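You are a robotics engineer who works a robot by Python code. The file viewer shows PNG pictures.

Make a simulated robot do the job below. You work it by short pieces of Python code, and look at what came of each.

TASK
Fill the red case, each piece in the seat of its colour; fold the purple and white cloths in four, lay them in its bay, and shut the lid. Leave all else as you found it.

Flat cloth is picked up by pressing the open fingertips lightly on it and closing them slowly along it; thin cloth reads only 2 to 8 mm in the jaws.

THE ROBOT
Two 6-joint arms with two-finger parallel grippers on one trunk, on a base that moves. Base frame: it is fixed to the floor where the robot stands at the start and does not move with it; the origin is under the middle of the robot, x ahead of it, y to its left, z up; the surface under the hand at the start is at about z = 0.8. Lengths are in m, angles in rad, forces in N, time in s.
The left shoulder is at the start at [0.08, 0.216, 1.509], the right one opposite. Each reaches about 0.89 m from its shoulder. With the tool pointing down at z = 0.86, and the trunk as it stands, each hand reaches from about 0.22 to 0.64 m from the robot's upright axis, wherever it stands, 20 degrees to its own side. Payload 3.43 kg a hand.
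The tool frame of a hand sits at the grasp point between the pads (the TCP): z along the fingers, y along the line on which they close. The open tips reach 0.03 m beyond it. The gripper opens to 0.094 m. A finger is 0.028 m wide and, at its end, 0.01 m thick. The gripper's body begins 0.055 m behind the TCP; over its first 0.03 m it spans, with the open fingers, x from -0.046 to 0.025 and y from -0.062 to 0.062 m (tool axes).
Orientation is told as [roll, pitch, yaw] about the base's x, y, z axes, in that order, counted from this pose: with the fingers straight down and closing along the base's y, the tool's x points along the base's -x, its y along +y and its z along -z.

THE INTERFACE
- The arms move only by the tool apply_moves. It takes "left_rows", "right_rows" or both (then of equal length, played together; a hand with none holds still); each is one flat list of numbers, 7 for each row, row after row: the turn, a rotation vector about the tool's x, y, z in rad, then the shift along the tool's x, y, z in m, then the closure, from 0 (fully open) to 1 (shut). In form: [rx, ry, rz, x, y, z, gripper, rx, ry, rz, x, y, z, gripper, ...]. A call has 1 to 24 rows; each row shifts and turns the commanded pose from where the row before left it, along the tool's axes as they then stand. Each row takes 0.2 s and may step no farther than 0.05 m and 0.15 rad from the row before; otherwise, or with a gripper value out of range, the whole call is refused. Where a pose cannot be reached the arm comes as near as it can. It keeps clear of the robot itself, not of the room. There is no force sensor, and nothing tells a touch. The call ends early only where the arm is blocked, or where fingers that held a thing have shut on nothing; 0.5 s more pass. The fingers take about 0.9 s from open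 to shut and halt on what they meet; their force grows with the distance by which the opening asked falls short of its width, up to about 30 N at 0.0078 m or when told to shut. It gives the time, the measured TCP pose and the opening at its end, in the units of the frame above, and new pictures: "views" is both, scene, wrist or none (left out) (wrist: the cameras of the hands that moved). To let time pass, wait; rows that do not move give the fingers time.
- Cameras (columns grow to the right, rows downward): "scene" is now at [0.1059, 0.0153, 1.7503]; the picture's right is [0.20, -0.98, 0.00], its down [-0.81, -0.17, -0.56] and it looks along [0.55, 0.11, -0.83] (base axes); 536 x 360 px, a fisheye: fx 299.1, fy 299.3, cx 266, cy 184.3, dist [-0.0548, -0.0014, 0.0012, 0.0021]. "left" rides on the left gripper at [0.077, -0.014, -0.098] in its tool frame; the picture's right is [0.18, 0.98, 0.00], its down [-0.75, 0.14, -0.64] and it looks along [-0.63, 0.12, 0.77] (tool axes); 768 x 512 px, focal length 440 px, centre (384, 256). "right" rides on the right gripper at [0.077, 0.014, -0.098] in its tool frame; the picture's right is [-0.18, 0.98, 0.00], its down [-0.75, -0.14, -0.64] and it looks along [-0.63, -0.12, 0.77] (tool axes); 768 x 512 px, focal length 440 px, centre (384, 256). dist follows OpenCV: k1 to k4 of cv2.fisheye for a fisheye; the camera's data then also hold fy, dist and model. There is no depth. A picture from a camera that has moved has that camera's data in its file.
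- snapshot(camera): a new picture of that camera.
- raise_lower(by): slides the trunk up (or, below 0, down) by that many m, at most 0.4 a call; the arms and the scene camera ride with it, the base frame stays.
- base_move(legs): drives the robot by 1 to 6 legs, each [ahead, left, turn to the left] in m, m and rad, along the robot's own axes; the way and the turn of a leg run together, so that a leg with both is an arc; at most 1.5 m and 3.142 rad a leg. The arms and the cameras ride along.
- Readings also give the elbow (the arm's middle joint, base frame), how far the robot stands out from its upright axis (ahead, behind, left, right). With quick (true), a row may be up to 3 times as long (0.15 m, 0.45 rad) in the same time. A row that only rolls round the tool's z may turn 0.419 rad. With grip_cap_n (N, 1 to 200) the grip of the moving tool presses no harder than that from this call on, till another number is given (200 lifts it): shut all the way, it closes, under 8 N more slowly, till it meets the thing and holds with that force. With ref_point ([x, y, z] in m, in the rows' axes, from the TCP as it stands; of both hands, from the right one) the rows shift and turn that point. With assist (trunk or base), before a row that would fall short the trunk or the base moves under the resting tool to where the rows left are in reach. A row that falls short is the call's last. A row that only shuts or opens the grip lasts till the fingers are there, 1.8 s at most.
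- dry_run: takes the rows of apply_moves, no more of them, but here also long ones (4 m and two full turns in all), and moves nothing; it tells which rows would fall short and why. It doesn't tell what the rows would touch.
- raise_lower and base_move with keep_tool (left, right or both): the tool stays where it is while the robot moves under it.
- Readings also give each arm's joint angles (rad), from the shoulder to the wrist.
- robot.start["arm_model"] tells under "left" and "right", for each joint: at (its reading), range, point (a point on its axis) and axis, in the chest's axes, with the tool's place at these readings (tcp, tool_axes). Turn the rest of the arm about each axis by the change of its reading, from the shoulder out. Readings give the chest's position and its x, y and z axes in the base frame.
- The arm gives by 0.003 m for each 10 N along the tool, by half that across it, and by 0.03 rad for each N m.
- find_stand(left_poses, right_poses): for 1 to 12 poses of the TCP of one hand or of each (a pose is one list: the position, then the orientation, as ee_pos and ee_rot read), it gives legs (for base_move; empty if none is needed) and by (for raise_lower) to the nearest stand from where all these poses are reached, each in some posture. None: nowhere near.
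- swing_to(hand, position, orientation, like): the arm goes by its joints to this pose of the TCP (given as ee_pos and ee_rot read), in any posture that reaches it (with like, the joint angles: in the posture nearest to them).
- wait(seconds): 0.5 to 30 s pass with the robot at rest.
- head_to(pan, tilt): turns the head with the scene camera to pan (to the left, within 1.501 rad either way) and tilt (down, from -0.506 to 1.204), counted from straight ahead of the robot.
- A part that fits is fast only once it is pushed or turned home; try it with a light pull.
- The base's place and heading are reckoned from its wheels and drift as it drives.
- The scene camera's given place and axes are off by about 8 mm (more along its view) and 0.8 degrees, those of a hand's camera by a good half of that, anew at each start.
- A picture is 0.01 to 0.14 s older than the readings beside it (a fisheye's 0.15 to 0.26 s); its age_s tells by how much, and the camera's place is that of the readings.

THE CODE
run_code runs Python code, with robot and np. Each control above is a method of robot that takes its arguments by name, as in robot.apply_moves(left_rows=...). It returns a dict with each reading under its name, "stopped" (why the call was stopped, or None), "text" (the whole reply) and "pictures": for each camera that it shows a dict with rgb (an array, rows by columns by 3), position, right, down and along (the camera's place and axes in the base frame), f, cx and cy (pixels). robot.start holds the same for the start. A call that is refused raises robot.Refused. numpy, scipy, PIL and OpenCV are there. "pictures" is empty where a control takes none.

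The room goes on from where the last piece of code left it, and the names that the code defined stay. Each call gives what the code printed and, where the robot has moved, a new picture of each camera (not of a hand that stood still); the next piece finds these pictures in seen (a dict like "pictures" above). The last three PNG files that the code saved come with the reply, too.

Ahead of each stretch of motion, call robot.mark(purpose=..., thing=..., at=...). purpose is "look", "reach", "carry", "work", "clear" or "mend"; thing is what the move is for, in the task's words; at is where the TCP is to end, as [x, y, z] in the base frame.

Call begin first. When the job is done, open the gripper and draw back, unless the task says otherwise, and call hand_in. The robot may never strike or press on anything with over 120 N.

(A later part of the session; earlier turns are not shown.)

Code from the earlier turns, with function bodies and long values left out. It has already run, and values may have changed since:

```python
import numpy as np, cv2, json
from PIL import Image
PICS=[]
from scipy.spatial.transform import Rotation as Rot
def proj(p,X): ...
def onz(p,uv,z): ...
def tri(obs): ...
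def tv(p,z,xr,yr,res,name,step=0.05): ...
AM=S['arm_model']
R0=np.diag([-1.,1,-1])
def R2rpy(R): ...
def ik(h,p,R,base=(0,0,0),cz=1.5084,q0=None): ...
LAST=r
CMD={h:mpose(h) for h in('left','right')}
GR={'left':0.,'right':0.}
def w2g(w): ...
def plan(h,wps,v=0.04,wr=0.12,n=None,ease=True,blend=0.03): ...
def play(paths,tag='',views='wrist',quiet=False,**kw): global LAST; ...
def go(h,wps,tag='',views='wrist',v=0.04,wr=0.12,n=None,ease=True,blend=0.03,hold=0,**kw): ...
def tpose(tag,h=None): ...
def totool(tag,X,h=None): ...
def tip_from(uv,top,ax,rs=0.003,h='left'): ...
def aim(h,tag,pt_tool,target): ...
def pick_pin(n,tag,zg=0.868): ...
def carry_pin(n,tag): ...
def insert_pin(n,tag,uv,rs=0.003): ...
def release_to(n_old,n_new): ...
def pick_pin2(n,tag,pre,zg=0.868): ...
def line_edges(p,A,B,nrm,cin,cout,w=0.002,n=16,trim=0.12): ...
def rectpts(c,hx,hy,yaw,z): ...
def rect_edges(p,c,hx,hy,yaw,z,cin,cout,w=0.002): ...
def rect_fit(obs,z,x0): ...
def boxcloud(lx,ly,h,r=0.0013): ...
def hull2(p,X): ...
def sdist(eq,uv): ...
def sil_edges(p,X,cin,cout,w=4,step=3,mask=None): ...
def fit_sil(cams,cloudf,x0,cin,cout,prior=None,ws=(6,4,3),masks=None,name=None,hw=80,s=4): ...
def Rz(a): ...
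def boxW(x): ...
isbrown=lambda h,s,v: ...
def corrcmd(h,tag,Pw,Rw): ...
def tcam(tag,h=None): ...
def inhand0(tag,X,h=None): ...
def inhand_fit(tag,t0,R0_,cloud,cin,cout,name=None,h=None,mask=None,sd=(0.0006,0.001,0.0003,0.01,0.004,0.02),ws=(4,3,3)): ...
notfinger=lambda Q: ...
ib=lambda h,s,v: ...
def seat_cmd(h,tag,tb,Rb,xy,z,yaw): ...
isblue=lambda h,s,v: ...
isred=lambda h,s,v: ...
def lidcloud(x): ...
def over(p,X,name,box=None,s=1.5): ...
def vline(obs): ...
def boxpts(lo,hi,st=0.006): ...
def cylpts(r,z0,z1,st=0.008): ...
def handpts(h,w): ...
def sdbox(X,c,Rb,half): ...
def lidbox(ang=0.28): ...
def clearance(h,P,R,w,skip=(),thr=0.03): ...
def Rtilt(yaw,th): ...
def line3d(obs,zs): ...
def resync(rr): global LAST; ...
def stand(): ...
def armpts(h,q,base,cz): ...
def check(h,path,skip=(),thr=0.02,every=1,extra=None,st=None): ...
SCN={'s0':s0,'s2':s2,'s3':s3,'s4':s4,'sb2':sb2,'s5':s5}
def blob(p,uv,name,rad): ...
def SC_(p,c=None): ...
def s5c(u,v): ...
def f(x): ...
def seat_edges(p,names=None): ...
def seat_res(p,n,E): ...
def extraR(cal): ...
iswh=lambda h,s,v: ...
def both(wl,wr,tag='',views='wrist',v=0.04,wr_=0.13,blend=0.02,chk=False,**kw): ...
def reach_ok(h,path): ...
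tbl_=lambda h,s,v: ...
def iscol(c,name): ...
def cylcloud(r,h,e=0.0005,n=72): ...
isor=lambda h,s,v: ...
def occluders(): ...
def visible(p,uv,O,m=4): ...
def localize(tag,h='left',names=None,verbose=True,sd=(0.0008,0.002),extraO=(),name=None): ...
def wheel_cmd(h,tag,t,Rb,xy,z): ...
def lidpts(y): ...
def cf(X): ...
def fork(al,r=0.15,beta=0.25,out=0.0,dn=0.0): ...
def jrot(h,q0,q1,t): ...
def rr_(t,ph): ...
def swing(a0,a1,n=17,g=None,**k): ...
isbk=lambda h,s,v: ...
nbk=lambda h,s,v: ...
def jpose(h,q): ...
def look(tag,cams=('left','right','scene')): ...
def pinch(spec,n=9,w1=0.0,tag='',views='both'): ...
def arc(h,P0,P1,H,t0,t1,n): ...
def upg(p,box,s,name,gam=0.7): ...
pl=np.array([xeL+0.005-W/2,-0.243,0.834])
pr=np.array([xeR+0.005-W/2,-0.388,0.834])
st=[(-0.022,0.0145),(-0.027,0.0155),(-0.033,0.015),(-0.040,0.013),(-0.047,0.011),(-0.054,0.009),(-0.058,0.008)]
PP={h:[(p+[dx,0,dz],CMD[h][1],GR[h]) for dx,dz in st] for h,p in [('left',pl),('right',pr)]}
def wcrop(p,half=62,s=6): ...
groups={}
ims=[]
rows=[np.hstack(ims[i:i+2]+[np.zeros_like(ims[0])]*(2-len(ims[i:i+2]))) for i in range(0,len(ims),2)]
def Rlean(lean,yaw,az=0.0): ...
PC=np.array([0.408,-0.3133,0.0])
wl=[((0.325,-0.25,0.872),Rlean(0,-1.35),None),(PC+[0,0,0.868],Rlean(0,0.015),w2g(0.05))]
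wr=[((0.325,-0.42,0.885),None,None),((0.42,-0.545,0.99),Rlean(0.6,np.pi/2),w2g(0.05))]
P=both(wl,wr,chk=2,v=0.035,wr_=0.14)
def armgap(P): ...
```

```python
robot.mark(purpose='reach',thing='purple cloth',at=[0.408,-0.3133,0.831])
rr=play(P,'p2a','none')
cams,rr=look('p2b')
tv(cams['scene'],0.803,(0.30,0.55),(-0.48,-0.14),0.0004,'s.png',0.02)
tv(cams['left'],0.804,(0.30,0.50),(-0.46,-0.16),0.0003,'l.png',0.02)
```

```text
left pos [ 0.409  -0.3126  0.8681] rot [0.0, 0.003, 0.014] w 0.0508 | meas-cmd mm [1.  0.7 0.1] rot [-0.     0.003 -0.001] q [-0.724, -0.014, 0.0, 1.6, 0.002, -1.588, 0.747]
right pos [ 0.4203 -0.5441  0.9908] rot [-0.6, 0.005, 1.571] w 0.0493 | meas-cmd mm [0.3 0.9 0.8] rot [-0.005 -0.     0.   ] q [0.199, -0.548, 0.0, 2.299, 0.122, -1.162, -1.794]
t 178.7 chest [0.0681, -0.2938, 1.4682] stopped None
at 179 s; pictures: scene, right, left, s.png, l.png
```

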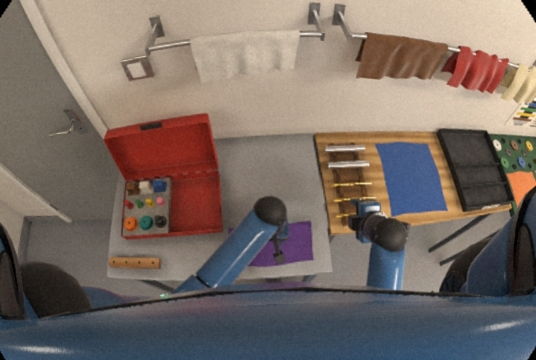

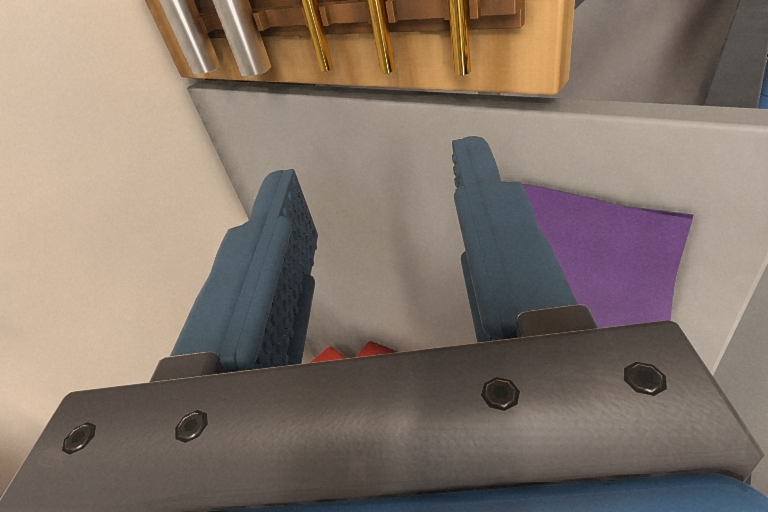

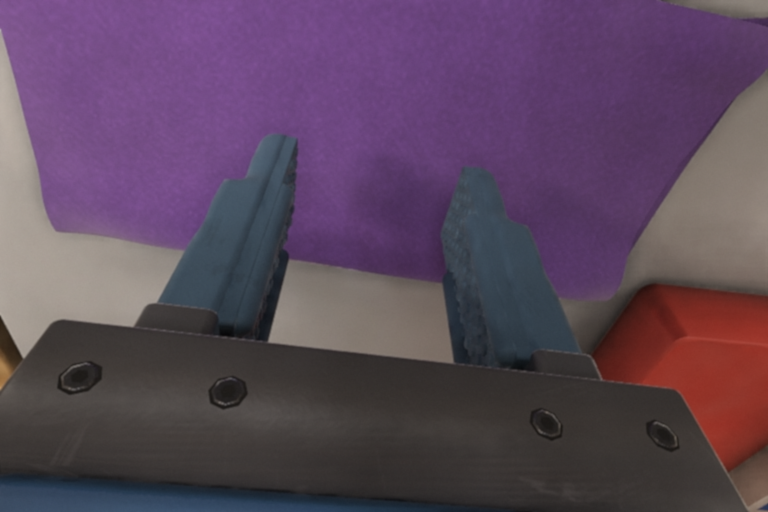

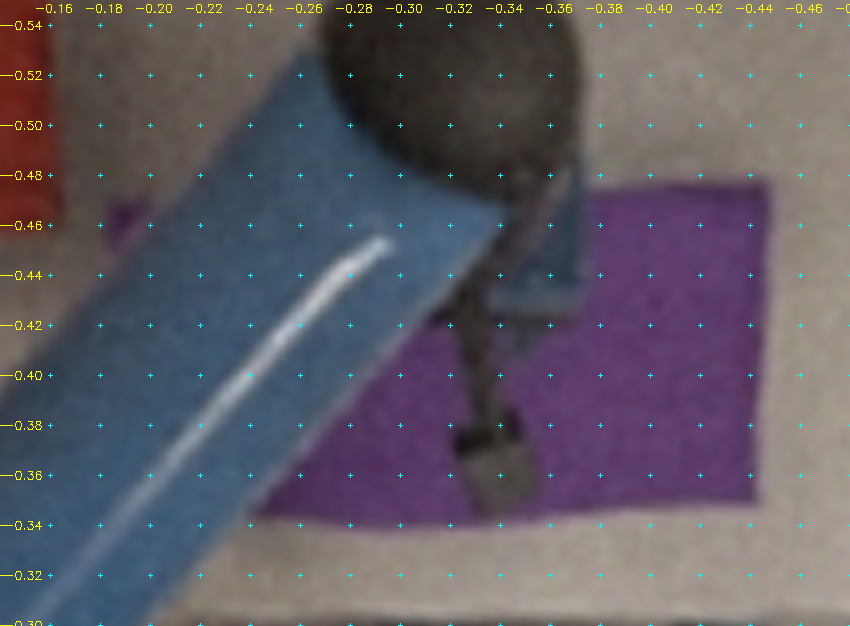

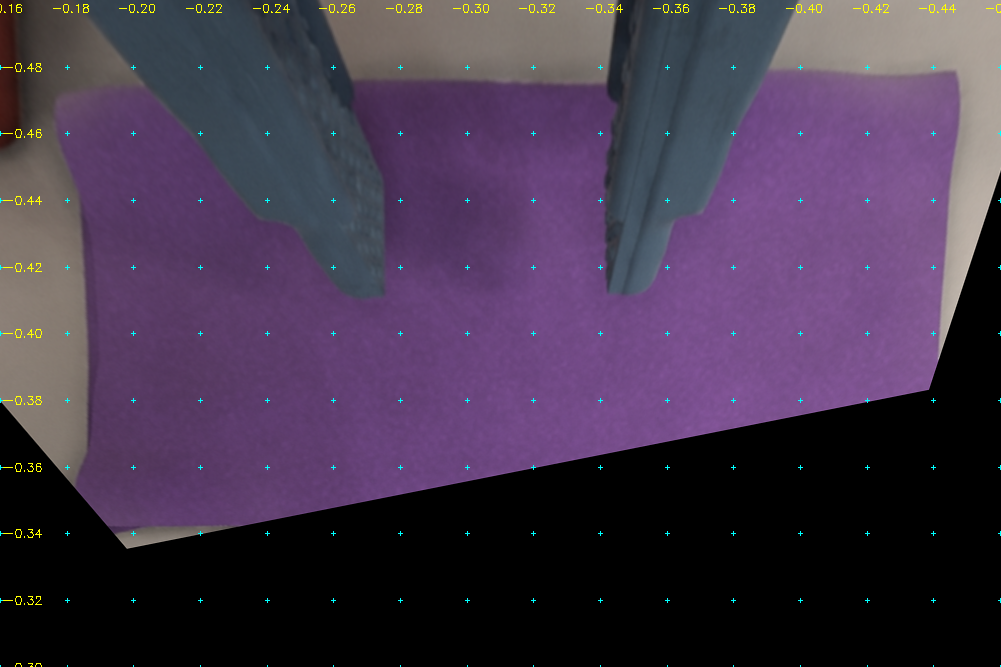

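```python
rr=go('left',[((0.408,-0.314,0.831),None,None)],'p2c','none',v=0.012,hold=1)
rr=pinch({'left':(0,0,0)},n=11,tag='p2d',views='none')
cams,rr=look('p2e')
```

```text
left pos [ 0.409  -0.3138  0.8323] rot [0.0, 0.002, 0.014] w 0.05 | meas-cmd mm [1.  0.2 1.3] rot [-0.     0.002 -0.001] q [-0.728, 0.003, 0.0, 1.468, 0.002, -1.471, 0.749]
t 180.7 chest [0.0677, -0.2938, 1.4682] stopped None
left pos [ 0.4087 -0.314   0.8324] rot [0.002, -0.002, 0.014] w 0.0101 | meas-cmd mm [0.7 0.  1.4] rot [ 0.002 -0.002 -0.001] q [-0.731, 0.002, 0.0, 1.47, -0.003, -1.471, 0.754]
t 184.9 chest [0.068, -0.2937, 1.4682] stopped None
at 185 s; pictures: scene, left
```

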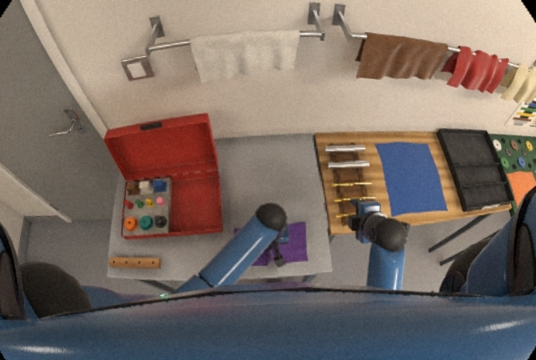

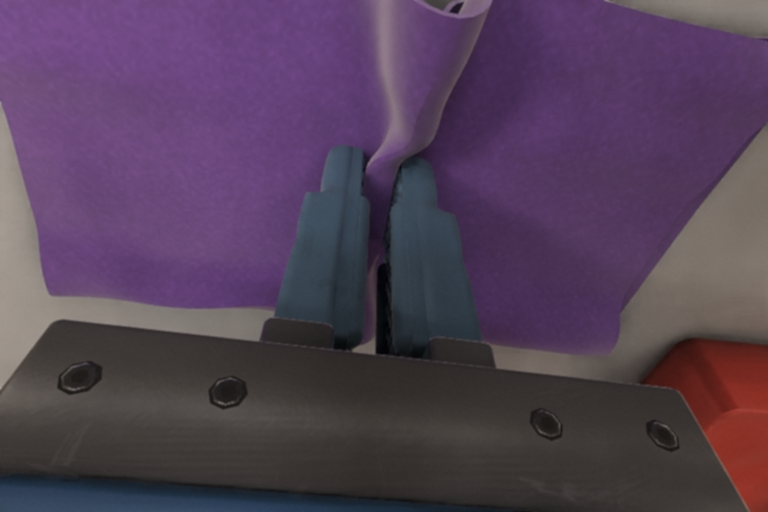

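```python
upg(cams['left'],(300,0,560,220),4,'l.png')
tv(cams['left'],0.804,(0.33,0.50),(-0.46,-0.16),0.0003,'l2.png',0.02)
tv(cams['scene'],0.803,(0.30,0.55),(-0.48,-0.14),0.0004,'s.png',0.02)
```

```text
at 185 s; pictures: l.png, l2.png, s.png
```

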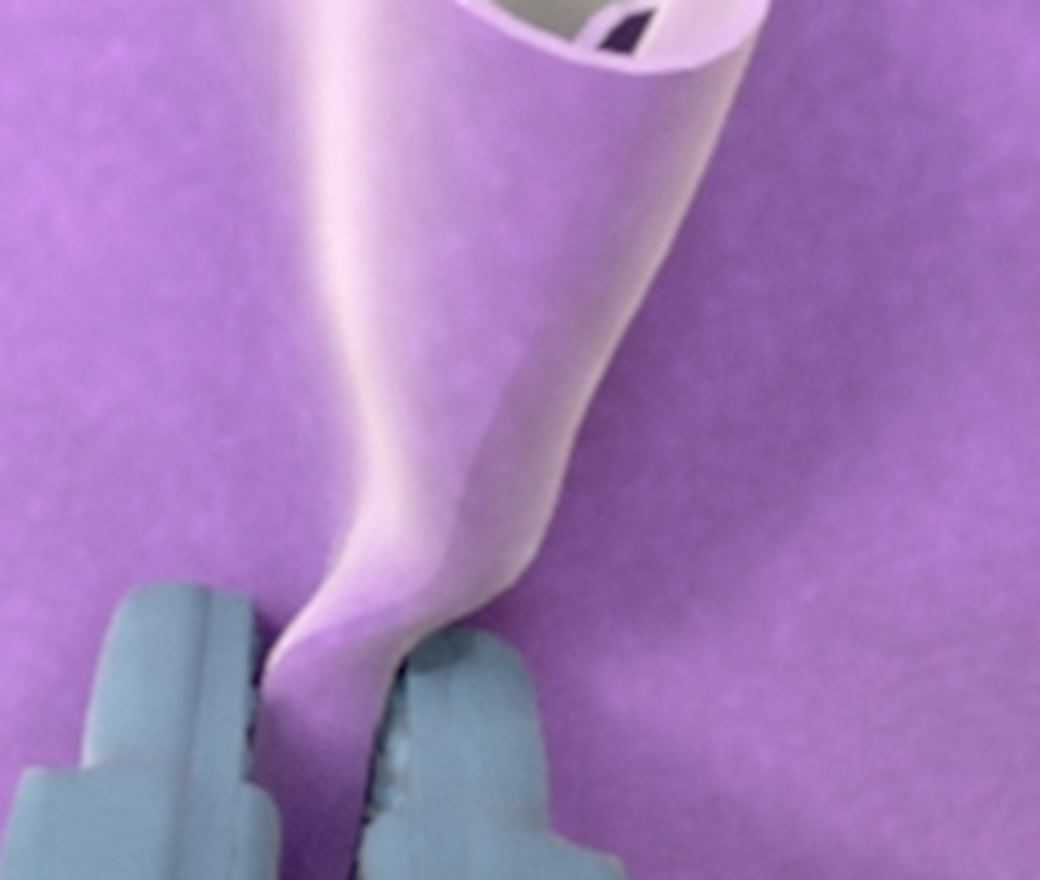

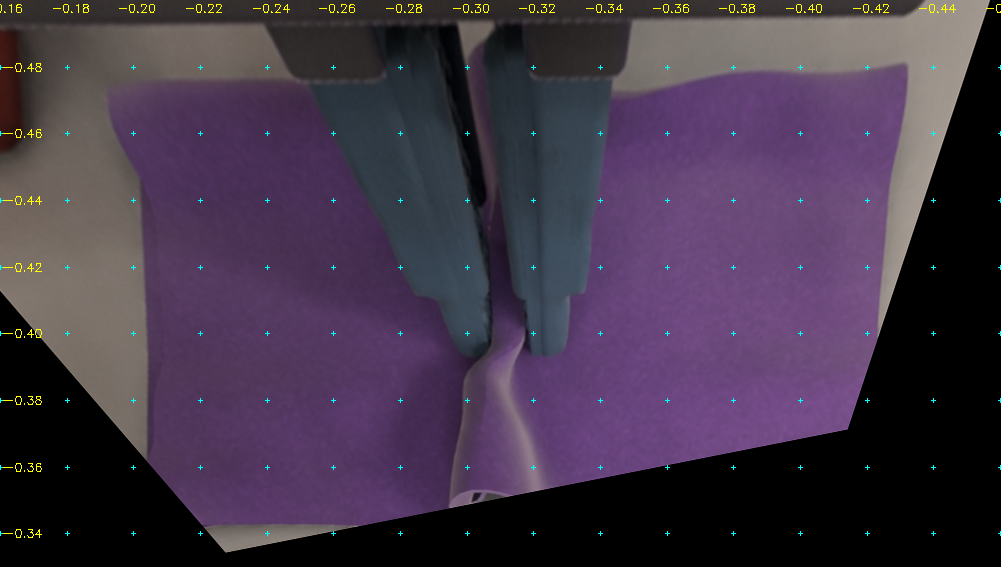

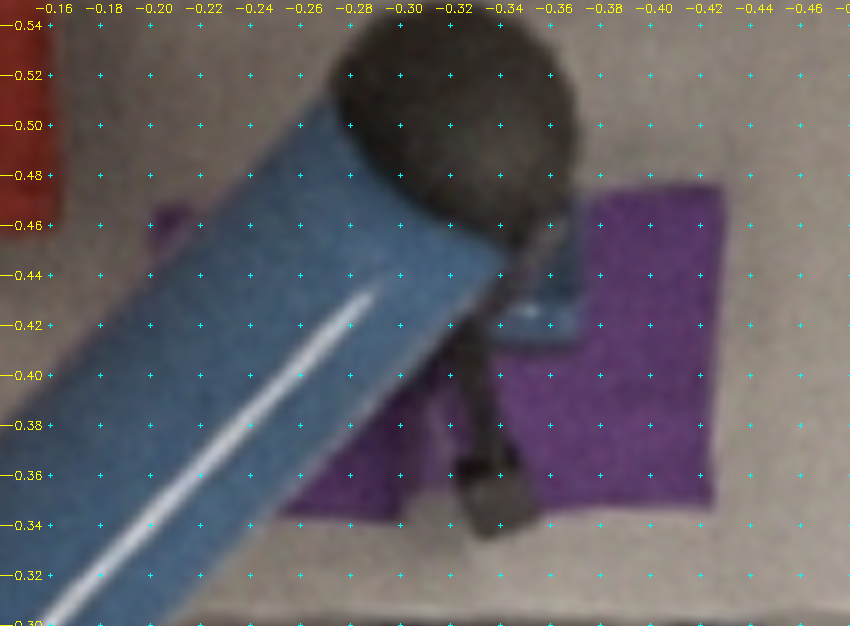

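```python
robot.mark(purpose='work',thing='purple cloth (second fold)',at=[0.408,-0.314,0.975])
rr=go('left',[((0.408,-0.314,0.975),None,None)],'p2f','none',v=0.016)
cams,rr=look('p2g')
upg(cams['scene'],(215,165,345,285),8,'s.png')
```

```text
left pos [ 0.4086 -0.3133  0.9755] rot [0.003, 0.0, 0.014] w 0.0101 | meas-cmd mm [0.6 0.7 0.5] rot [ 0.003  0.    -0.001] q [-0.73, 0.005, 0.0, 1.918, -0.003, -1.923, 0.75]
t 187.5 chest [0.0681, -0.2938, 1.4682] stopped None
at 188 s; pictures: scene, left, s.png
```

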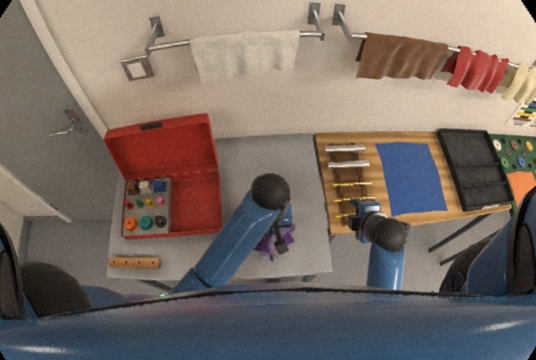

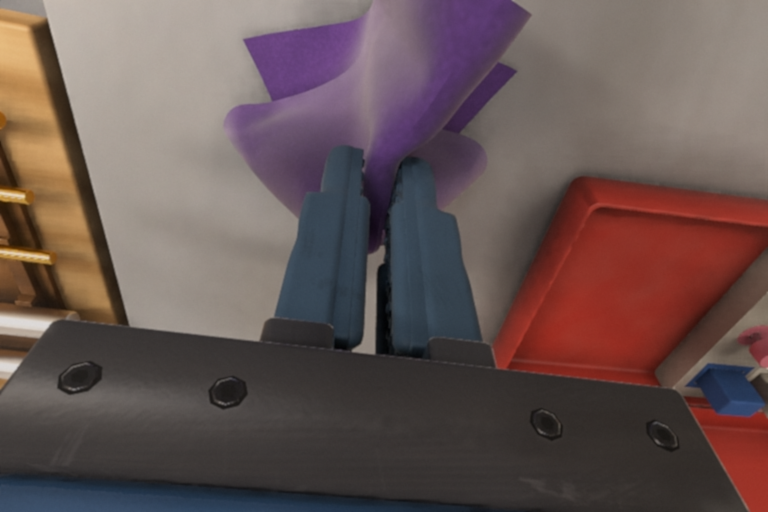

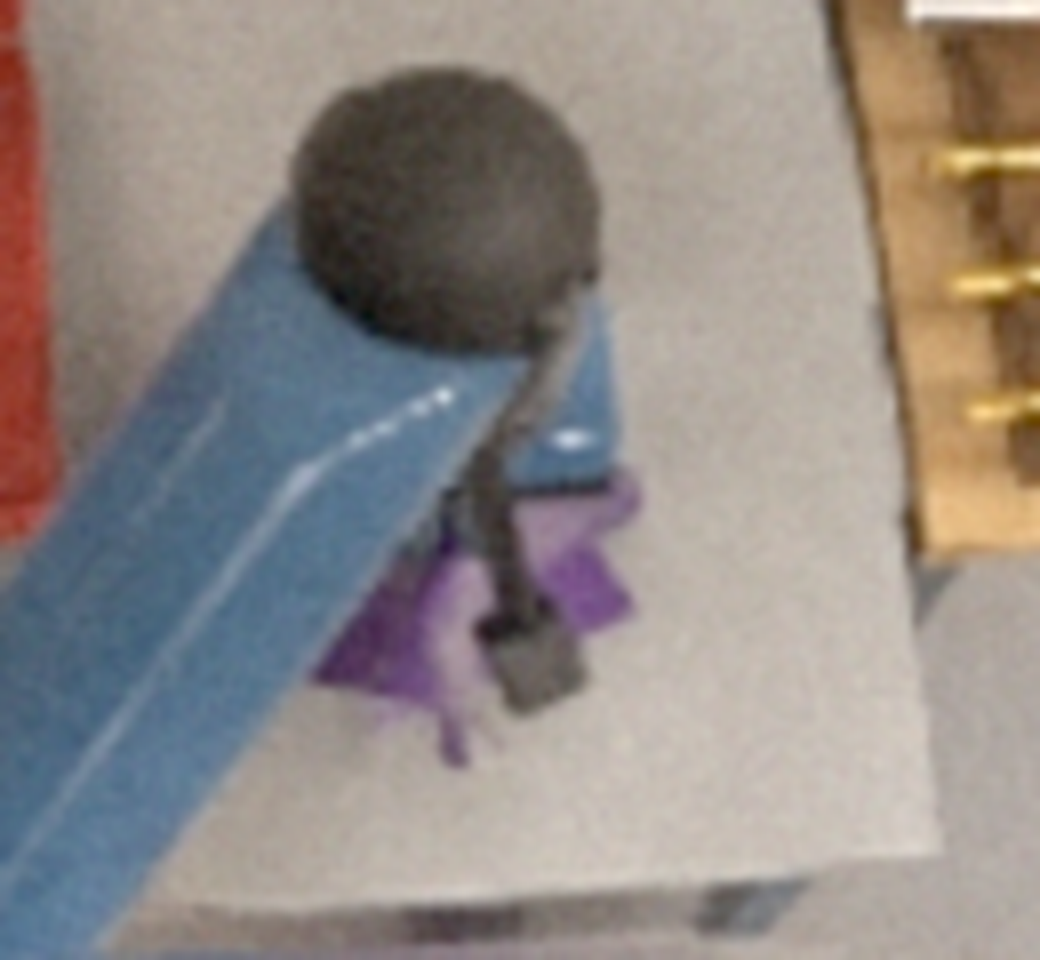

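```python
Rr=Rot.from_euler('x',0.68).as_matrix()@Rlean(0.15,np.pi/2)
wr=[((0.42,-0.49,0.965),Rr,0.0)]
p=plan('right',wr,0.035,0.14);check('right',p,every=2);print(armgap({'right':p}))
P,R=p[-1][:2];print('cam',P+R@[0.077,0.014,-0.098])
robot.mark(purpose='look',thing='purple cloth',at=[0.42,-0.49,0.965])
rr=play({'right':p},'p2h','none')
cams,rr=look('p2i')
```

```text
0 [ 0.42  -0.54   0.988]  [ 0.27 -0.53  2.29  0.2  -1.23 -1.84] {}
2 [ 0.42  -0.524  0.98 ]  [ 0.35 -0.44  2.24  0.38 -1.47 -1.87] {}
4 [ 0.42  -0.507  0.973]  [ 0.4  -0.35  2.14  0.54 -1.66 -1.84] {}
6 [ 0.42  -0.493  0.966]  [ 0.43 -0.27  2.01  0.68 -1.79 -1.8 ] {}
7 [ 0.42  -0.49   0.965]  [ 0.43 -0.26  1.99  0.7  -1.81 -1.8 ] {}
[136, 133, 130, 128, 126, 125, 124, 124]
cam [ 0.3915 -0.6095  0.9903]
right pos [ 0.4208 -0.4897  0.9656] rot [-0.15, -0.675, 1.569] w 0.0922 | meas-cmd mm [0.8 0.3 0.6] rot [-0.005  0.    -0.002] q [0.405, -0.25, 0.0, 1.986, 0.702, -1.808, -1.782]
t 190.1 chest [0.0683, -0.2939, 1.4682] stopped None
at 190 s; pictures: scene, right
```

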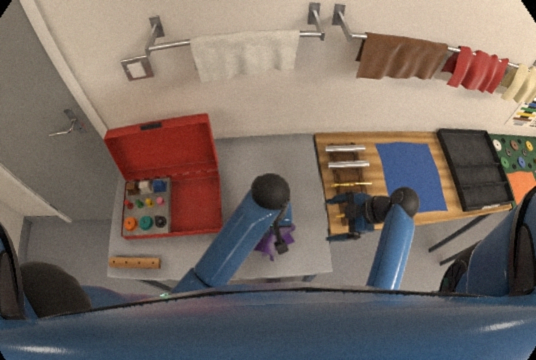

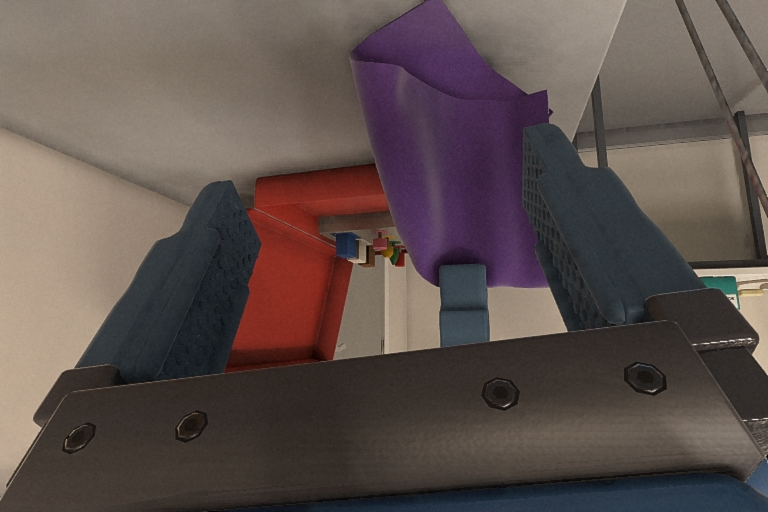

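```python
import cv2
def planeview(p,O,U,V,ur,vr,res,name,step=0.02,gam=0.75):
    """image of plane O+u*U+v*V, u to the right, v up"""
    us=np.arange(ur[0],ur[1],res);vs=np.arange(vr[1],vr[0],-res);uu,vv=np.meshgrid(us,vs)
    X=np.array(O)[None]+uu.reshape(-1,1)*np.array(U)[None]+vv.reshape(-1,1)*np.array(V)[None]
    uv=np.array(proj(p,X)).reshape(len(vs),len(us),2).astype(np.float32)
    im=cv2.remap(p['rgb'],uv[...,0],uv[...,1],cv2.INTER_CUBIC)
    im=((im/255.)**gam*255).astype(np.uint8).copy()
    for u in np.arange(np.ceil(ur[0]/step)*step,ur[1],step):
        cv2.putText(im,'%.2f'%u,(int((u-ur[0])/res)-14,12),0,0.4,(255,255,0),1)
        for v in np.arange(np.ceil(vr[0]/step)*step,vr[1],step):
            cv2.drawMarker(im,(int((u-ur[0])/res),int((vr[1]-v)/res)),(0,255,255),0,5,1)
    for v in np.arange(np.ceil(vr[0]/step)*step,vr[1],step): cv2.putText(im,'%.2f'%v,(0,int((vr[1]-v)/res)+4),0,0.4,(255,255,0),1)
    Image.fromarray(im).save(name)
planeview(cams['right'],(0,-0.33,0),(1,0,0),(0,0,1),(0.30,0.52),(0.78,0.99),0.00022,'r.png',gam=0.6)
Lc,Rc=cams['left'],cams['right']
print(tri([(Lc,(245,40)),(Rc,(549,91))]),tri([(Lc,(224,120)),(Rc,(400,66))]),tri([(Lc,(245,40)),(Rc,(436,-3))]),tri([(Lc,(516,71)),(Rc,(553,112))]))
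upg(Lc,(200,0,560,280),3,'l.png')
```

```text
(array([ 0.3737, -0.3764,  0.8688]), array([0.0191, 0.0191])) (array([ 0.4378, -0.3892,  0.8446]), array([0.0045, 0.0045])) (array([ 0.413 , -0.388 ,  0.8022]), array([0.0002, 0.0002])) (array([ 0.3634, -0.2526,  0.8271]), array([0.0306, 0.0306]))
at 190 s; pictures: r.png, l.png
```

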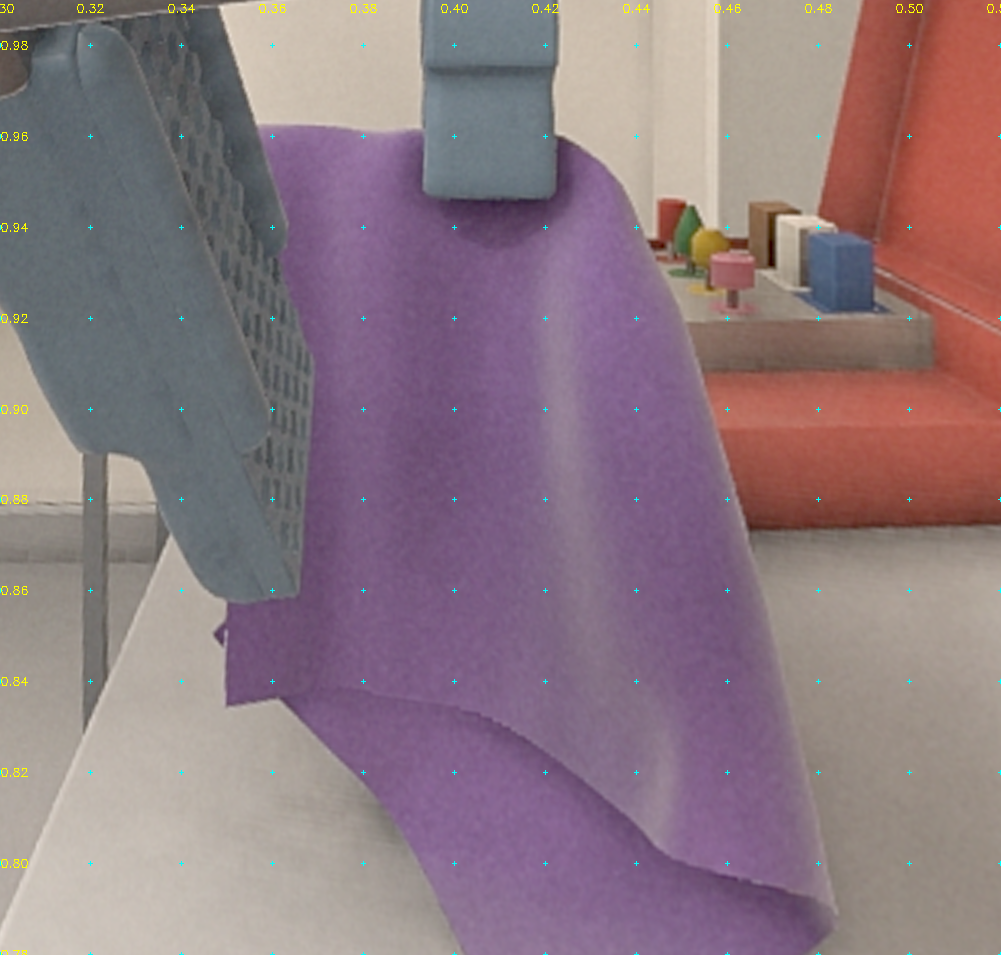

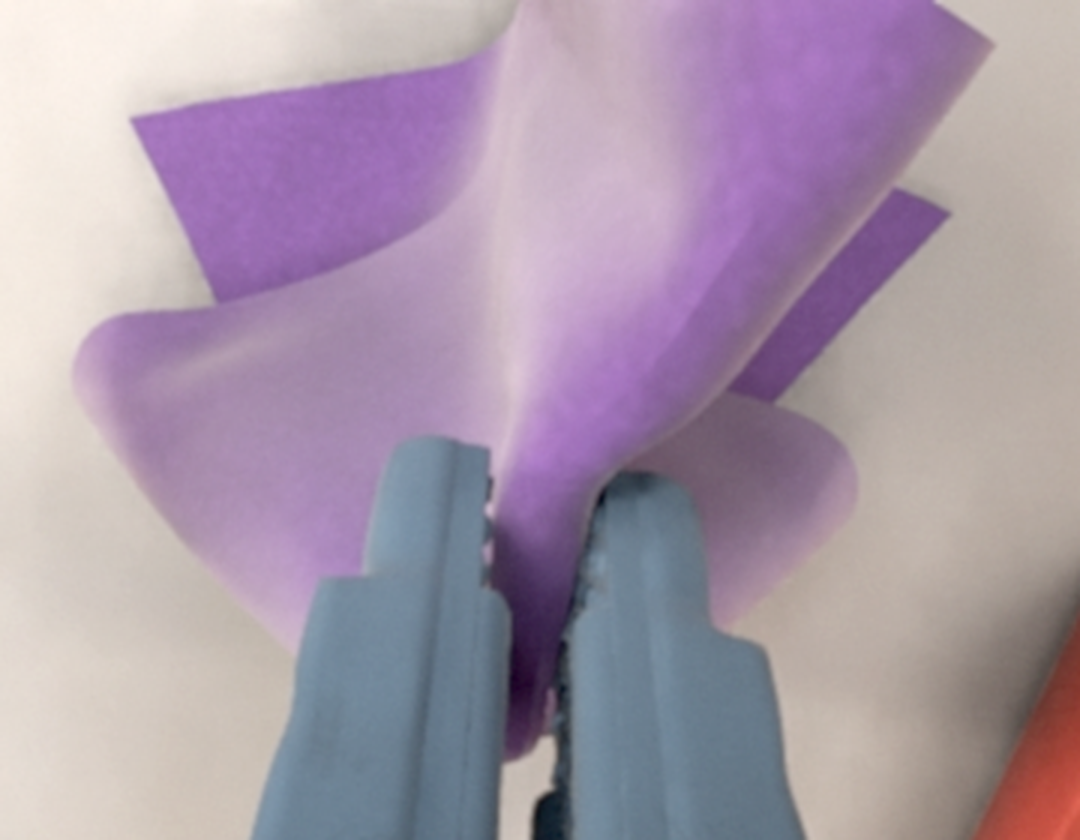

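```python
print([np.round(onz(Lc,u,0.802),3) for u in [(245,40),(360,20),(272,100),(516,71),(498,63),(458,133)]])
robot.mark(purpose='mend',thing='purple cloth',at=[0.565,-0.314,0.852])
wl=[((0.45,-0.314,0.955),None,None),((0.52,-0.314,0.90),None,None),((0.565,-0.314,0.852),None,None)]
p=plan('left',wl,0.022,0.12);check('left',p,every=3);print(armgap({'left':p}))
rr=play({'left':p},'p3a','none')
cams,rr=look('p3b')
tv(cams['scene'],0.803,(0.30,0.66),(-0.50,-0.14),0.0004,'s.png',0.02)
```

```text
[array([ 0.413, -0.388,  0.802]), array([ 0.391, -0.326,  0.802]), array([ 0.445, -0.372,  0.802]), array([ 0.4  , -0.231,  0.802]), array([ 0.397, -0.243,  0.802]), array([ 0.444, -0.253,  0.802])]
0 [ 0.418 -0.314  0.97 ]  [-0.72  0.03  1.87  0.   -1.9   0.73] {}
3 [ 0.472 -0.314  0.938]  [-0.64  0.13  1.65  0.   -1.78  0.64] {}
6 [ 0.52  -0.314  0.898]  [-0.57  0.24  1.37  0.   -1.62  0.58] {}
9 [ 0.56  -0.314  0.857]  [-0.53  0.38  1.05  0.   -1.43  0.53] {}
10 [ 0.565 -0.314  0.852]  [-0.52  0.4   1.    0.   -1.4   0.53] {}
[124, 120, 115, 110, 106, 104, 105, 109, 113, 112, 112]
left pos [ 0.5657 -0.3135  0.8523] rot [0.003, 0.0, 0.014] w 0.0101 | meas-cmd mm [0.7 0.5 0.3] rot [ 0.003  0.    -0.001] q [-0.508, 0.386, 0.0, 1.019, -0.003, -1.407, 0.529]
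t 192.6 chest [0.0684, -0.294, 1.4682] stopped None
at 193 s; pictures: scene, left, s.png
```

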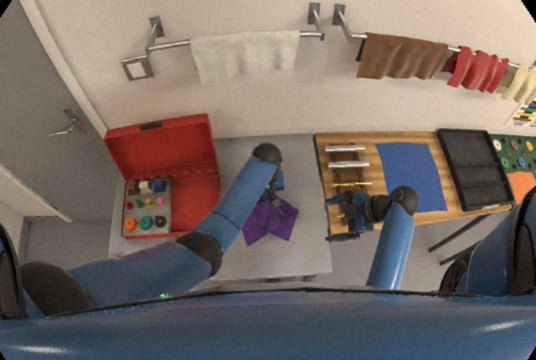

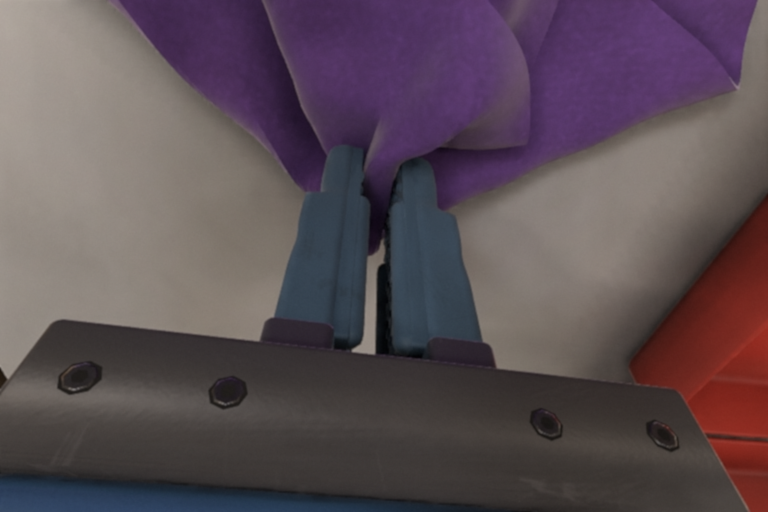

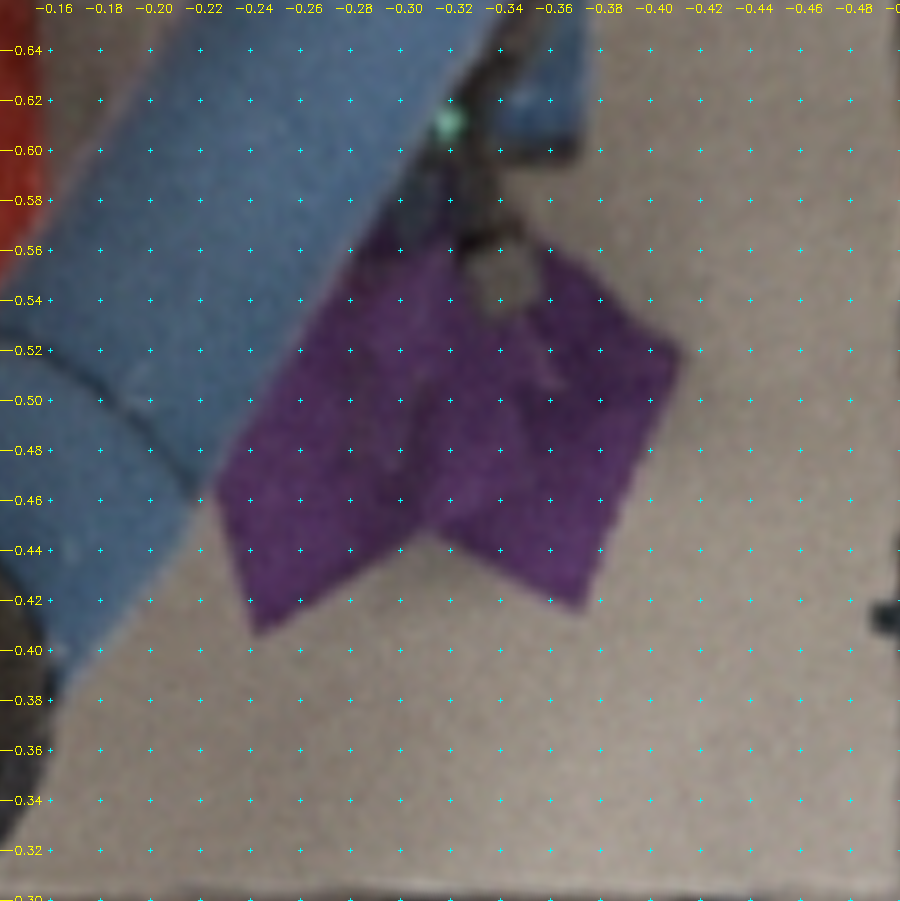

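```python
def pair(c,th,half,lean=0.0,out=0.0):
    """two hands about centre c; th turns the pair to the left; lean tips ahead about the base's y"""
    o={}
    for h,s,yw in [('left',1,-np.pi/2),('right',-1,np.pi/2)]:
        R=Rot.from_euler('y',-lean).as_matrix()@Rz(th)@Rot.from_euler('x',-s*out).as_matrix()@Rz(yw)@R0
        o[h]=(np.array(c,float)+Rz(th)@[0,s*half,0],R)
    return o
KEY={'pinch':pair((0.44,-0.31,0.829),0,0.062),'lift':pair((0.42,-0.28,1.05),0.3,0.113),'rot':pair((0.41,-0.24,1.05),0.9,0.113),'hang':pair((0.41,-0.19,1.05),np.pi/2,0.113),
'z1':pair((0.41,-0.38,0.865),np.pi/2,0.113),'z2':pair((0.41,-0.245,0.838),np.pi/2,0.113),
'clamp':pair((0.283,-0.265,0.822),0,0.05,0.7,0.12),'up':pair((0.42,-0.265,1.08),0,0.05,0.7,0.12),'bay0':pair((0.46,-0.065,1.08),0,0.05,0.7,0.12),'bay1':pair((0.60,-0.062,0.94),0,0.05,0.6,0.12),'bay2':pair((0.49,-0.068,0.85),0,0.05,0.7,0.12)}
def trystand(base,cz,KEY,show=False):
    q={h:np.array(LAST[h+'_joint angles']) for h in ['left','right']};q['right']=np.array([0.5,0,0,1.6,0,-1.5,-2.0]);q['left']=np.array([-0.5,0,0,1.6,0,-1.5,-1.0]);bad={}
    for k,o in KEY.items():
        for h in o:
            if k=='clamp': q[h]=np.array([-0.5,0,0,1.6,0,-1.0,-1.0]) if h=='left' else np.array([0.5,0,0,1.6,0,-1.0,-2.0])
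            q[h],e=ik(h,o[h][0],o[h][1],base,cz,q[h])
            if e>0.001: bad[k+h[0]]=round(e*1000)
            if show: print(k,h,np.round(q[h][[0,1,3,4,5,6]],2),round(e*1000))
    return bad
print(np.round(KEY['clamp']['left'][1],2))
for bx in [-0.06,-0.02,0.02]:
    for by in [-0.22,-0.17]:
        for cz in [1.468,1.505]:
            print(bx,by,cz,trystand((bx,by,0.0),cz,KEY))
print(LAST['text'][:1500])
```

```text
[[ 0.08  0.76  0.64]
 [ 0.99  0.   -0.12]
 [-0.09  0.64 -0.76]]
-0.06 -0.22 1.468 {'liftl': 26, 'liftr': 18, 'rotl': 34, 'hangl': 35, 'z1r': 7, 'z2r': 2}
-0.06 -0.22 1.505 {'rotl': 8, 'hangl': 9, 'z1r': 6, 'z2r': 23}
-0.06 -0.17 1.468 {'liftl': 21, 'liftr': 19, 'rotl': 31, 'rotr': 2, 'hangl': 32, 'z1r': 30}
-0.06 -0.17 1.505 {'pinchl': 11, 'liftl': 157, 'rotl': 198, 'hangl': 203, 'z1l': 11, 'z1r': 27, 'z2l': 62, 'z2r': 12}
-0.02 -0.22 1.468 {'liftl': 32, 'liftr': 27, 'rotl': 35, 'rotr': 12, 'hangl': 35, 'z1r': 5}
-0.02 -0.22 1.505 {'liftl': 6, 'rotl': 9, 'hangl': 9, 'z1r': 4}
-0.02 -0.17 1.468 {'liftl': 28, 'liftr': 28, 'rotl': 34, 'rotr': 16, 'hangl': 35, 'z1r': 29}
-0.02 -0.17 1.505 {'liftl': 2, 'liftr': 2, 'rotl': 8, 'hangl': 9, 'z1r': 28}
0.02 -0.22 1.468 {'liftl': 35, 'liftr': 33, 'rotl': 34, 'rotr': 23, 'hangl': 34, 'z1r': 2}
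0.02 -0.22 1.505 {'liftl': 9, 'liftr': 7, 'rotl': 9, 'hangl': 8, 'z1r': 2}
0.02 -0.17 1.468 {'liftl': 33, 'liftr': 33, 'rotl': 35, 'rotr': 26, 'hangl': 35, 'hangr': 9, 'z1r': 28}
0.02 -0.17 1.505 {'liftl': 6, 'liftr': 7, 'rotl': 9, 'hangl': 9, 'z1r': 27}
clock: 192.6
left_ee_pos: [0.5657, -0.3135, 0.8523]
left_ee_rot: [0.003, 0.0, 0.014]
left_width: 0.0101
left_joint angles: [-0.508, 0.386, 0.0, 1.019, -0.003, -1.407, 0.529]
left_elbow: [0.2981, -0.163, 1.147]
right_ee_pos: [0.4207, -0.4898, 0.9656]
right_ee_rot: [-0.15, -0.674, 1.571]
right_width: 0.0922
right_joint angles: [0.405, -0.251, 0.0, 1.988, 0.7, -1.808, -1.784]
right_elbow: [0.097, -0.488, 1.108]
left joints allow a turn about the tool's z of: [3.491, -2.443]
trunk travel left (down, up): [-0.8, 0.04]
robot x, y, heading: [0.0672, -0.2981, -0.012]
stands out: [0.55, 0.39, 0.37, 0.38]
chest position: [0.0684, -0.294, 1.4682]
chest axes: [[1.0, -0.0072, -0.0003], [0.0072, 1.0, 0.0001], [0.0003, -0.0001, 1.0]]
head pan, tilt: [-0.049, 1.1]
at 193 s; pictures: none, as the robot has not moved
```

```python
def poses(keys,h): return [list(map(float,np.r_[KEY[k][h][0],R2rpy(KEY[k][h][1])])) for k in keys]
for keys in [['clamp'],['clamp','up','bay0','bay1','bay2']]:
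    r=robot.find_stand(left_poses=poses(keys,'left'),right_poses=poses(keys,'right'));print(keys,r['text'] if isinstance(r,dict) else r)
KEY['clamp9']=pair((0.275,-0.265,0.815),0,0.05,1.0,0.12)
r=robot.find_stand(left_poses=poses(['clamp9'],'left'),right_poses=poses(['clamp9'],'right'));print(r['text'])
KEY.update({'lift':pair((0.42,-0.28,1.05),0.3,0.113,0.12),'rot':pair((0.41,-0.24,1.05),0.9,0.113,0.12),'hang':pair((0.41,-0.19,1.045),np.pi/2,0.113,0.1)})
print(trystand((-0.02,-0.23,0),1.50,KEY,True))
```

```text
['clamp'] legs: [[-0.15, 0.0, 0.0]]
by: 0.0
['clamp', 'up', 'bay0', 'bay1', 'bay2'] legs: [[-0.225, 0.225, 0.0]]
by: -0.2
legs: [[-0.15, 0.0, 0.0]]
by: -0.1
pinch left [-0.55  0.35  0.89  0.   -1.24 -1.02] 0
pinch right [-0.19  0.14  1.18  0.   -1.33 -1.38] 0
lift left [-0.48  0.02  2.04 -0.06 -1.95 -0.81] 0
lift right [-0.15  0.1   1.94 -0.02 -1.92 -1.72] 0
rot left [-0.58 -0.14  2.2  -0.07 -1.96 -0.12] 0
rot right [-0.32  0.26  1.72 -0.04 -1.87 -2.17] 0
hang left [-0.68 -0.16  2.2  -0.07 -1.97  0.65] 0
hang right [-0.52  0.47  1.39 -0.05 -1.77 -2.63] 0
z1 left [-1.    0.26  1.14  0.   -1.4   1.  ] 0
z1 right [-0.14  0.37  0.98 -0.   -1.35 -3.  ] 0
z2 left [-0.77 -0.03  1.42  0.   -1.39  0.77] 0
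z2 right [-0.41  0.65  0.4   0.   -1.05 -2.73] 0
clamp left [-1.09 -0.31  1.45 -0.77 -0.82 -0.07] 0
clamp right [-0.86 -0.45  1.54 -0.75 -0.64 -0.25] 0
up left [-0.65 -0.14  2.15 -0.31 -1.36 -1.  ] 0
up right [-0.43 -0.25  2.24 -0.17 -1.3  -1.19] 0
bay0 left [ 0.09 -0.2   2.19  0.18 -1.31 -1.69] 0
bay0 right [-0.85  0.18  1.78 -0.42 -1.38 -0.81] 0
bay1 left [ 0.06  0.2   1.34  0.19 -0.96 -1.73] 0
bay1 right [-0.63  0.56  0.79 -0.33 -0.81 -0.82] 0
bay2 left [ 0.07 -0.08  1.35  0.3  -0.59 -1.87] 0
bay2 right [-0.79  0.33  0.83 -0.66 -0.65 -0.39] 0
clamp9 left [-1.33 -0.25  1.2   1.88  0.96 -2.65] 0
clamp9 right [-1.18 -0.41  1.3  -1.37 -0.83  0.52] 0
{}
at 193 s; pictures: scene
```

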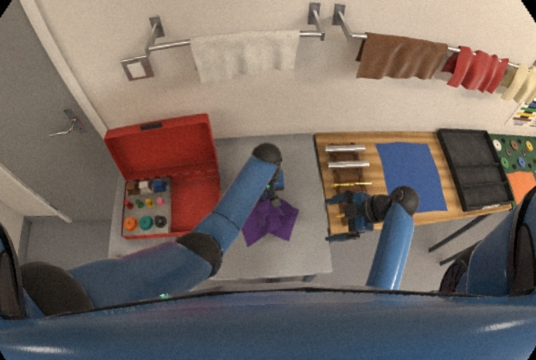

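```python
for keys in [['pinch'],['lift'],['rot'],['hang'],['z1'],['z2'],['pinch','lift','rot','hang','z1','z2'],['pinch','lift','rot','hang','z1','z2','clamp']]:
    r=robot.find_stand(left_poses=poses(keys,'left'),right_poses=poses(keys,'right'));print(keys,r['text'].replace('\n',' '))
# how far back must the clamp pose be: shift the pose instead of the base
for dx in [0.04,0.08,0.12]:
    KEY['t']=pair((0.283+dx,-0.294,0.822),0,0.05,0.7,0.12)
    r=robot.find_stand(left_poses=poses(['t'],'left'),right_poses=poses(['t'],'right'));print(dx,r['text'].replace('\n',' '))
del KEY['t']
```

```text
['pinch'] legs: [] by: 0.0
['lift'] legs: [[-0.15, 0.075, 0.0]] by: 0.0
['rot'] legs: [[-0.075, 0.0, 0.0], [0.0, 0.0, -0.262]] by: 0.0
['hang'] legs: [[-0.15, 0.15, 0.0], [0.0, 0.0, 0.262]] by: 0.0
['z1'] legs: [[-0.075, -0.075, 0.0], [0.0, 0.0, 0.262]] by: -0.1
['z2'] legs: [[-0.075, 0.075, 0.0], [0.0, 0.0, 0.262]] by: -0.1
['pinch', 'lift', 'rot', 'hang', 'z1', 'z2'] legs: None by: None
['pinch', 'lift', 'rot', 'hang', 'z1', 'z2', 'clamp'] legs: None by: None
0.04 legs: [[-0.075, 0.0, 0.0]] by: 0.0
0.08 legs: [] by: 0.0
0.12 legs: [] by: 0.0
at 193 s; pictures: scene
```

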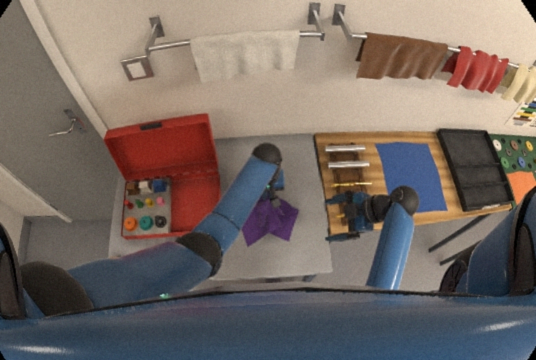

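```python
def vtest(o,bx,by,cz):
    (x0,y0,th),c0=stand();d=np.array([x0-bx,y0-by,c0-cz])
    a={h+'_poses':[list(map(float,np.r_[o[h][0]+d,R2rpy(o[h][1])]))] for h in o}
    r=robot.find_stand(**a);t=r['text'].replace('\n',' ')
    return t=='legs: [] by: 0.0'
KEY['z1']=pair((0.41,-0.365,0.865),np.pi/2,0.113)
KEY['z1b']=pair((0.41,-0.33,0.90),np.pi/2,0.113)
for st in [(-0.03,-0.26,1.50),(-0.03,-0.23,1.50),(-0.03,-0.23,1.44),(-0.05,-0.26,1.47),(0.0,-0.26,1.50)]:
    print(st,{k:''.join(h[0] for h in KEY[k] if not vtest({h:KEY[k][h]},*st)) for k in KEY if k!='clamp9'})
```

```text
(-0.03, -0.26, 1.5) {'pinch': 'lr', 'lift': '', 'rot': 'r', 'hang': 'r', 'z1': 'lr', 'z2': 'lr', 'clamp': '', 'up': 'r', 'bay0': 'r', 'bay1': 'lr', 'bay2': 'lr', 'z1b': 'r'}
(-0.03, -0.23, 1.5) {'pinch': 'lr', 'lift': '', 'rot': 'r', 'hang': 'r', 'z1': 'lr', 'z2': 'lr', 'clamp': 'l', 'up': '', 'bay0': 'r', 'bay1': 'lr', 'bay2': 'lr', 'z1b': 'lr'}
(-0.03, -0.23, 1.44) {'pinch': 'lr', 'lift': 'lr', 'rot': 'lr', 'hang': 'l', 'z1': 'lr', 'z2': 'r', 'clamp': '', 'up': '', 'bay0': '', 'bay1': 'r', 'bay2': 'r', 'z1b': 'r'}
(-0.05, -0.26, 1.47) {'pinch': 'lr', 'lift': 'l', 'rot': 'l', 'hang': 'lr', 'z1': 'lr', 'z2': 'r', 'clamp': '', 'up': '', 'bay0': '', 'bay1': 'lr', 'bay2': 'lr', 'z1b': 'r'}
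(0.0, -0.26, 1.5) {'pinch': 'lr', 'lift': '', 'rot': 'r', 'hang': 'r', 'z1': 'lr', 'z2': 'r', 'clamp': 'l', 'up': 'r', 'bay0': 'r', 'bay1': 'lr', 'bay2': 'lr', 'z1b': 'r'}
at 193 s; pictures: scene
```

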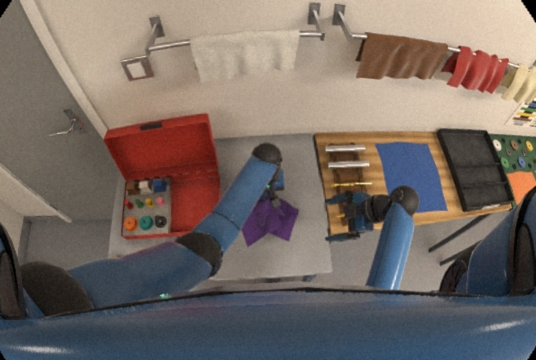

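```python
def dry(seq,st=None):
    """seq: list of {hand:(P,R)}; optional virtual stand (x,y,cz)"""
    (x0,y0,th),c0=stand();d=np.zeros(3) if st is None else np.array([x0-st[0],y0-st[1],c0-st[2]])
    a={}
    for h in seq[0]:
        P,R=CMD[h];rows=[]
        for o in seq:
            P1,R1=o[h][0]+d,o[h][1]
            rows+=list(Rot.from_matrix(R.T@R1).as_rotvec())+list(R.T@(P1-P))+[GR[h] if len(o[h])<3 else o[h][2]];P,R=P1,R1
        a[h+'_rows']=[float(x) for x in rows]
    return robot.dry_run(**a)['text']
K0={'left':(np.array([0.45,-0.22,0.93]),Rlean(0,-np.pi/2)),'right':(np.array([0.42,-0.46,0.93]),Rlean(0,np.pi/2))}
for st in [(0.068,-0.294,1.505),(-0.02,-0.25,1.50)]:
    print(st);print(dry([K0]+[KEY[k] for k in ['pinch','lift','rot','hang','z1','z2']],st))
    print(dry([K0]+[KEY[k] for k in ['clamp','up','bay0','bay1','bay2']],st))
```

```text
(0.068, -0.294, 1.505)
left hand would fall short: row 6 (row 6: the arm would meet the robot's body; short by 0.027 m and 0.017 rad; another posture of the arm reaches the last pose; with assist the robot looks for a place from which the rows are in reach)
left hand would fall short: row 2, 3, 4 (row 2: the arm would meet the robot's body; short by 0.041 m and 0.14 rad; another posture of the arm reaches the last pose; with assist the robot looks for a place from which the rows are in reach)
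right hand would fall short: row 2, 3, 4, 5, 6 (row 2: the arm would meet the robot's body; short by 0.061 m and 0.192 rad; no clear posture reaches the last pose from here; it does with the base 0.0 m ahead and 0.1 to the left; with assist the robot looks for a place from which the rows are in reach)
(-0.02, -0.25, 1.5)
left hand would fall short: row 6 (row 6: the arm would meet the other arm; short by 0.109 m and 0.052 rad; another posture of the arm reaches the last pose; with assist the robot looks for a place from which the rows are in reach)
right hand would fall short: row 7 (row 7: the arm is stretched; short by 0.008 m and 0.0 rad; no clear posture reaches the last pose from here; it does with the base -0.071 m ahead and 0.071 to the left and the trunk moved by -0.15; with assist the robot looks for a place from which the rows are in reach)
every row is in reach
at 193 s; pictures: scene
```

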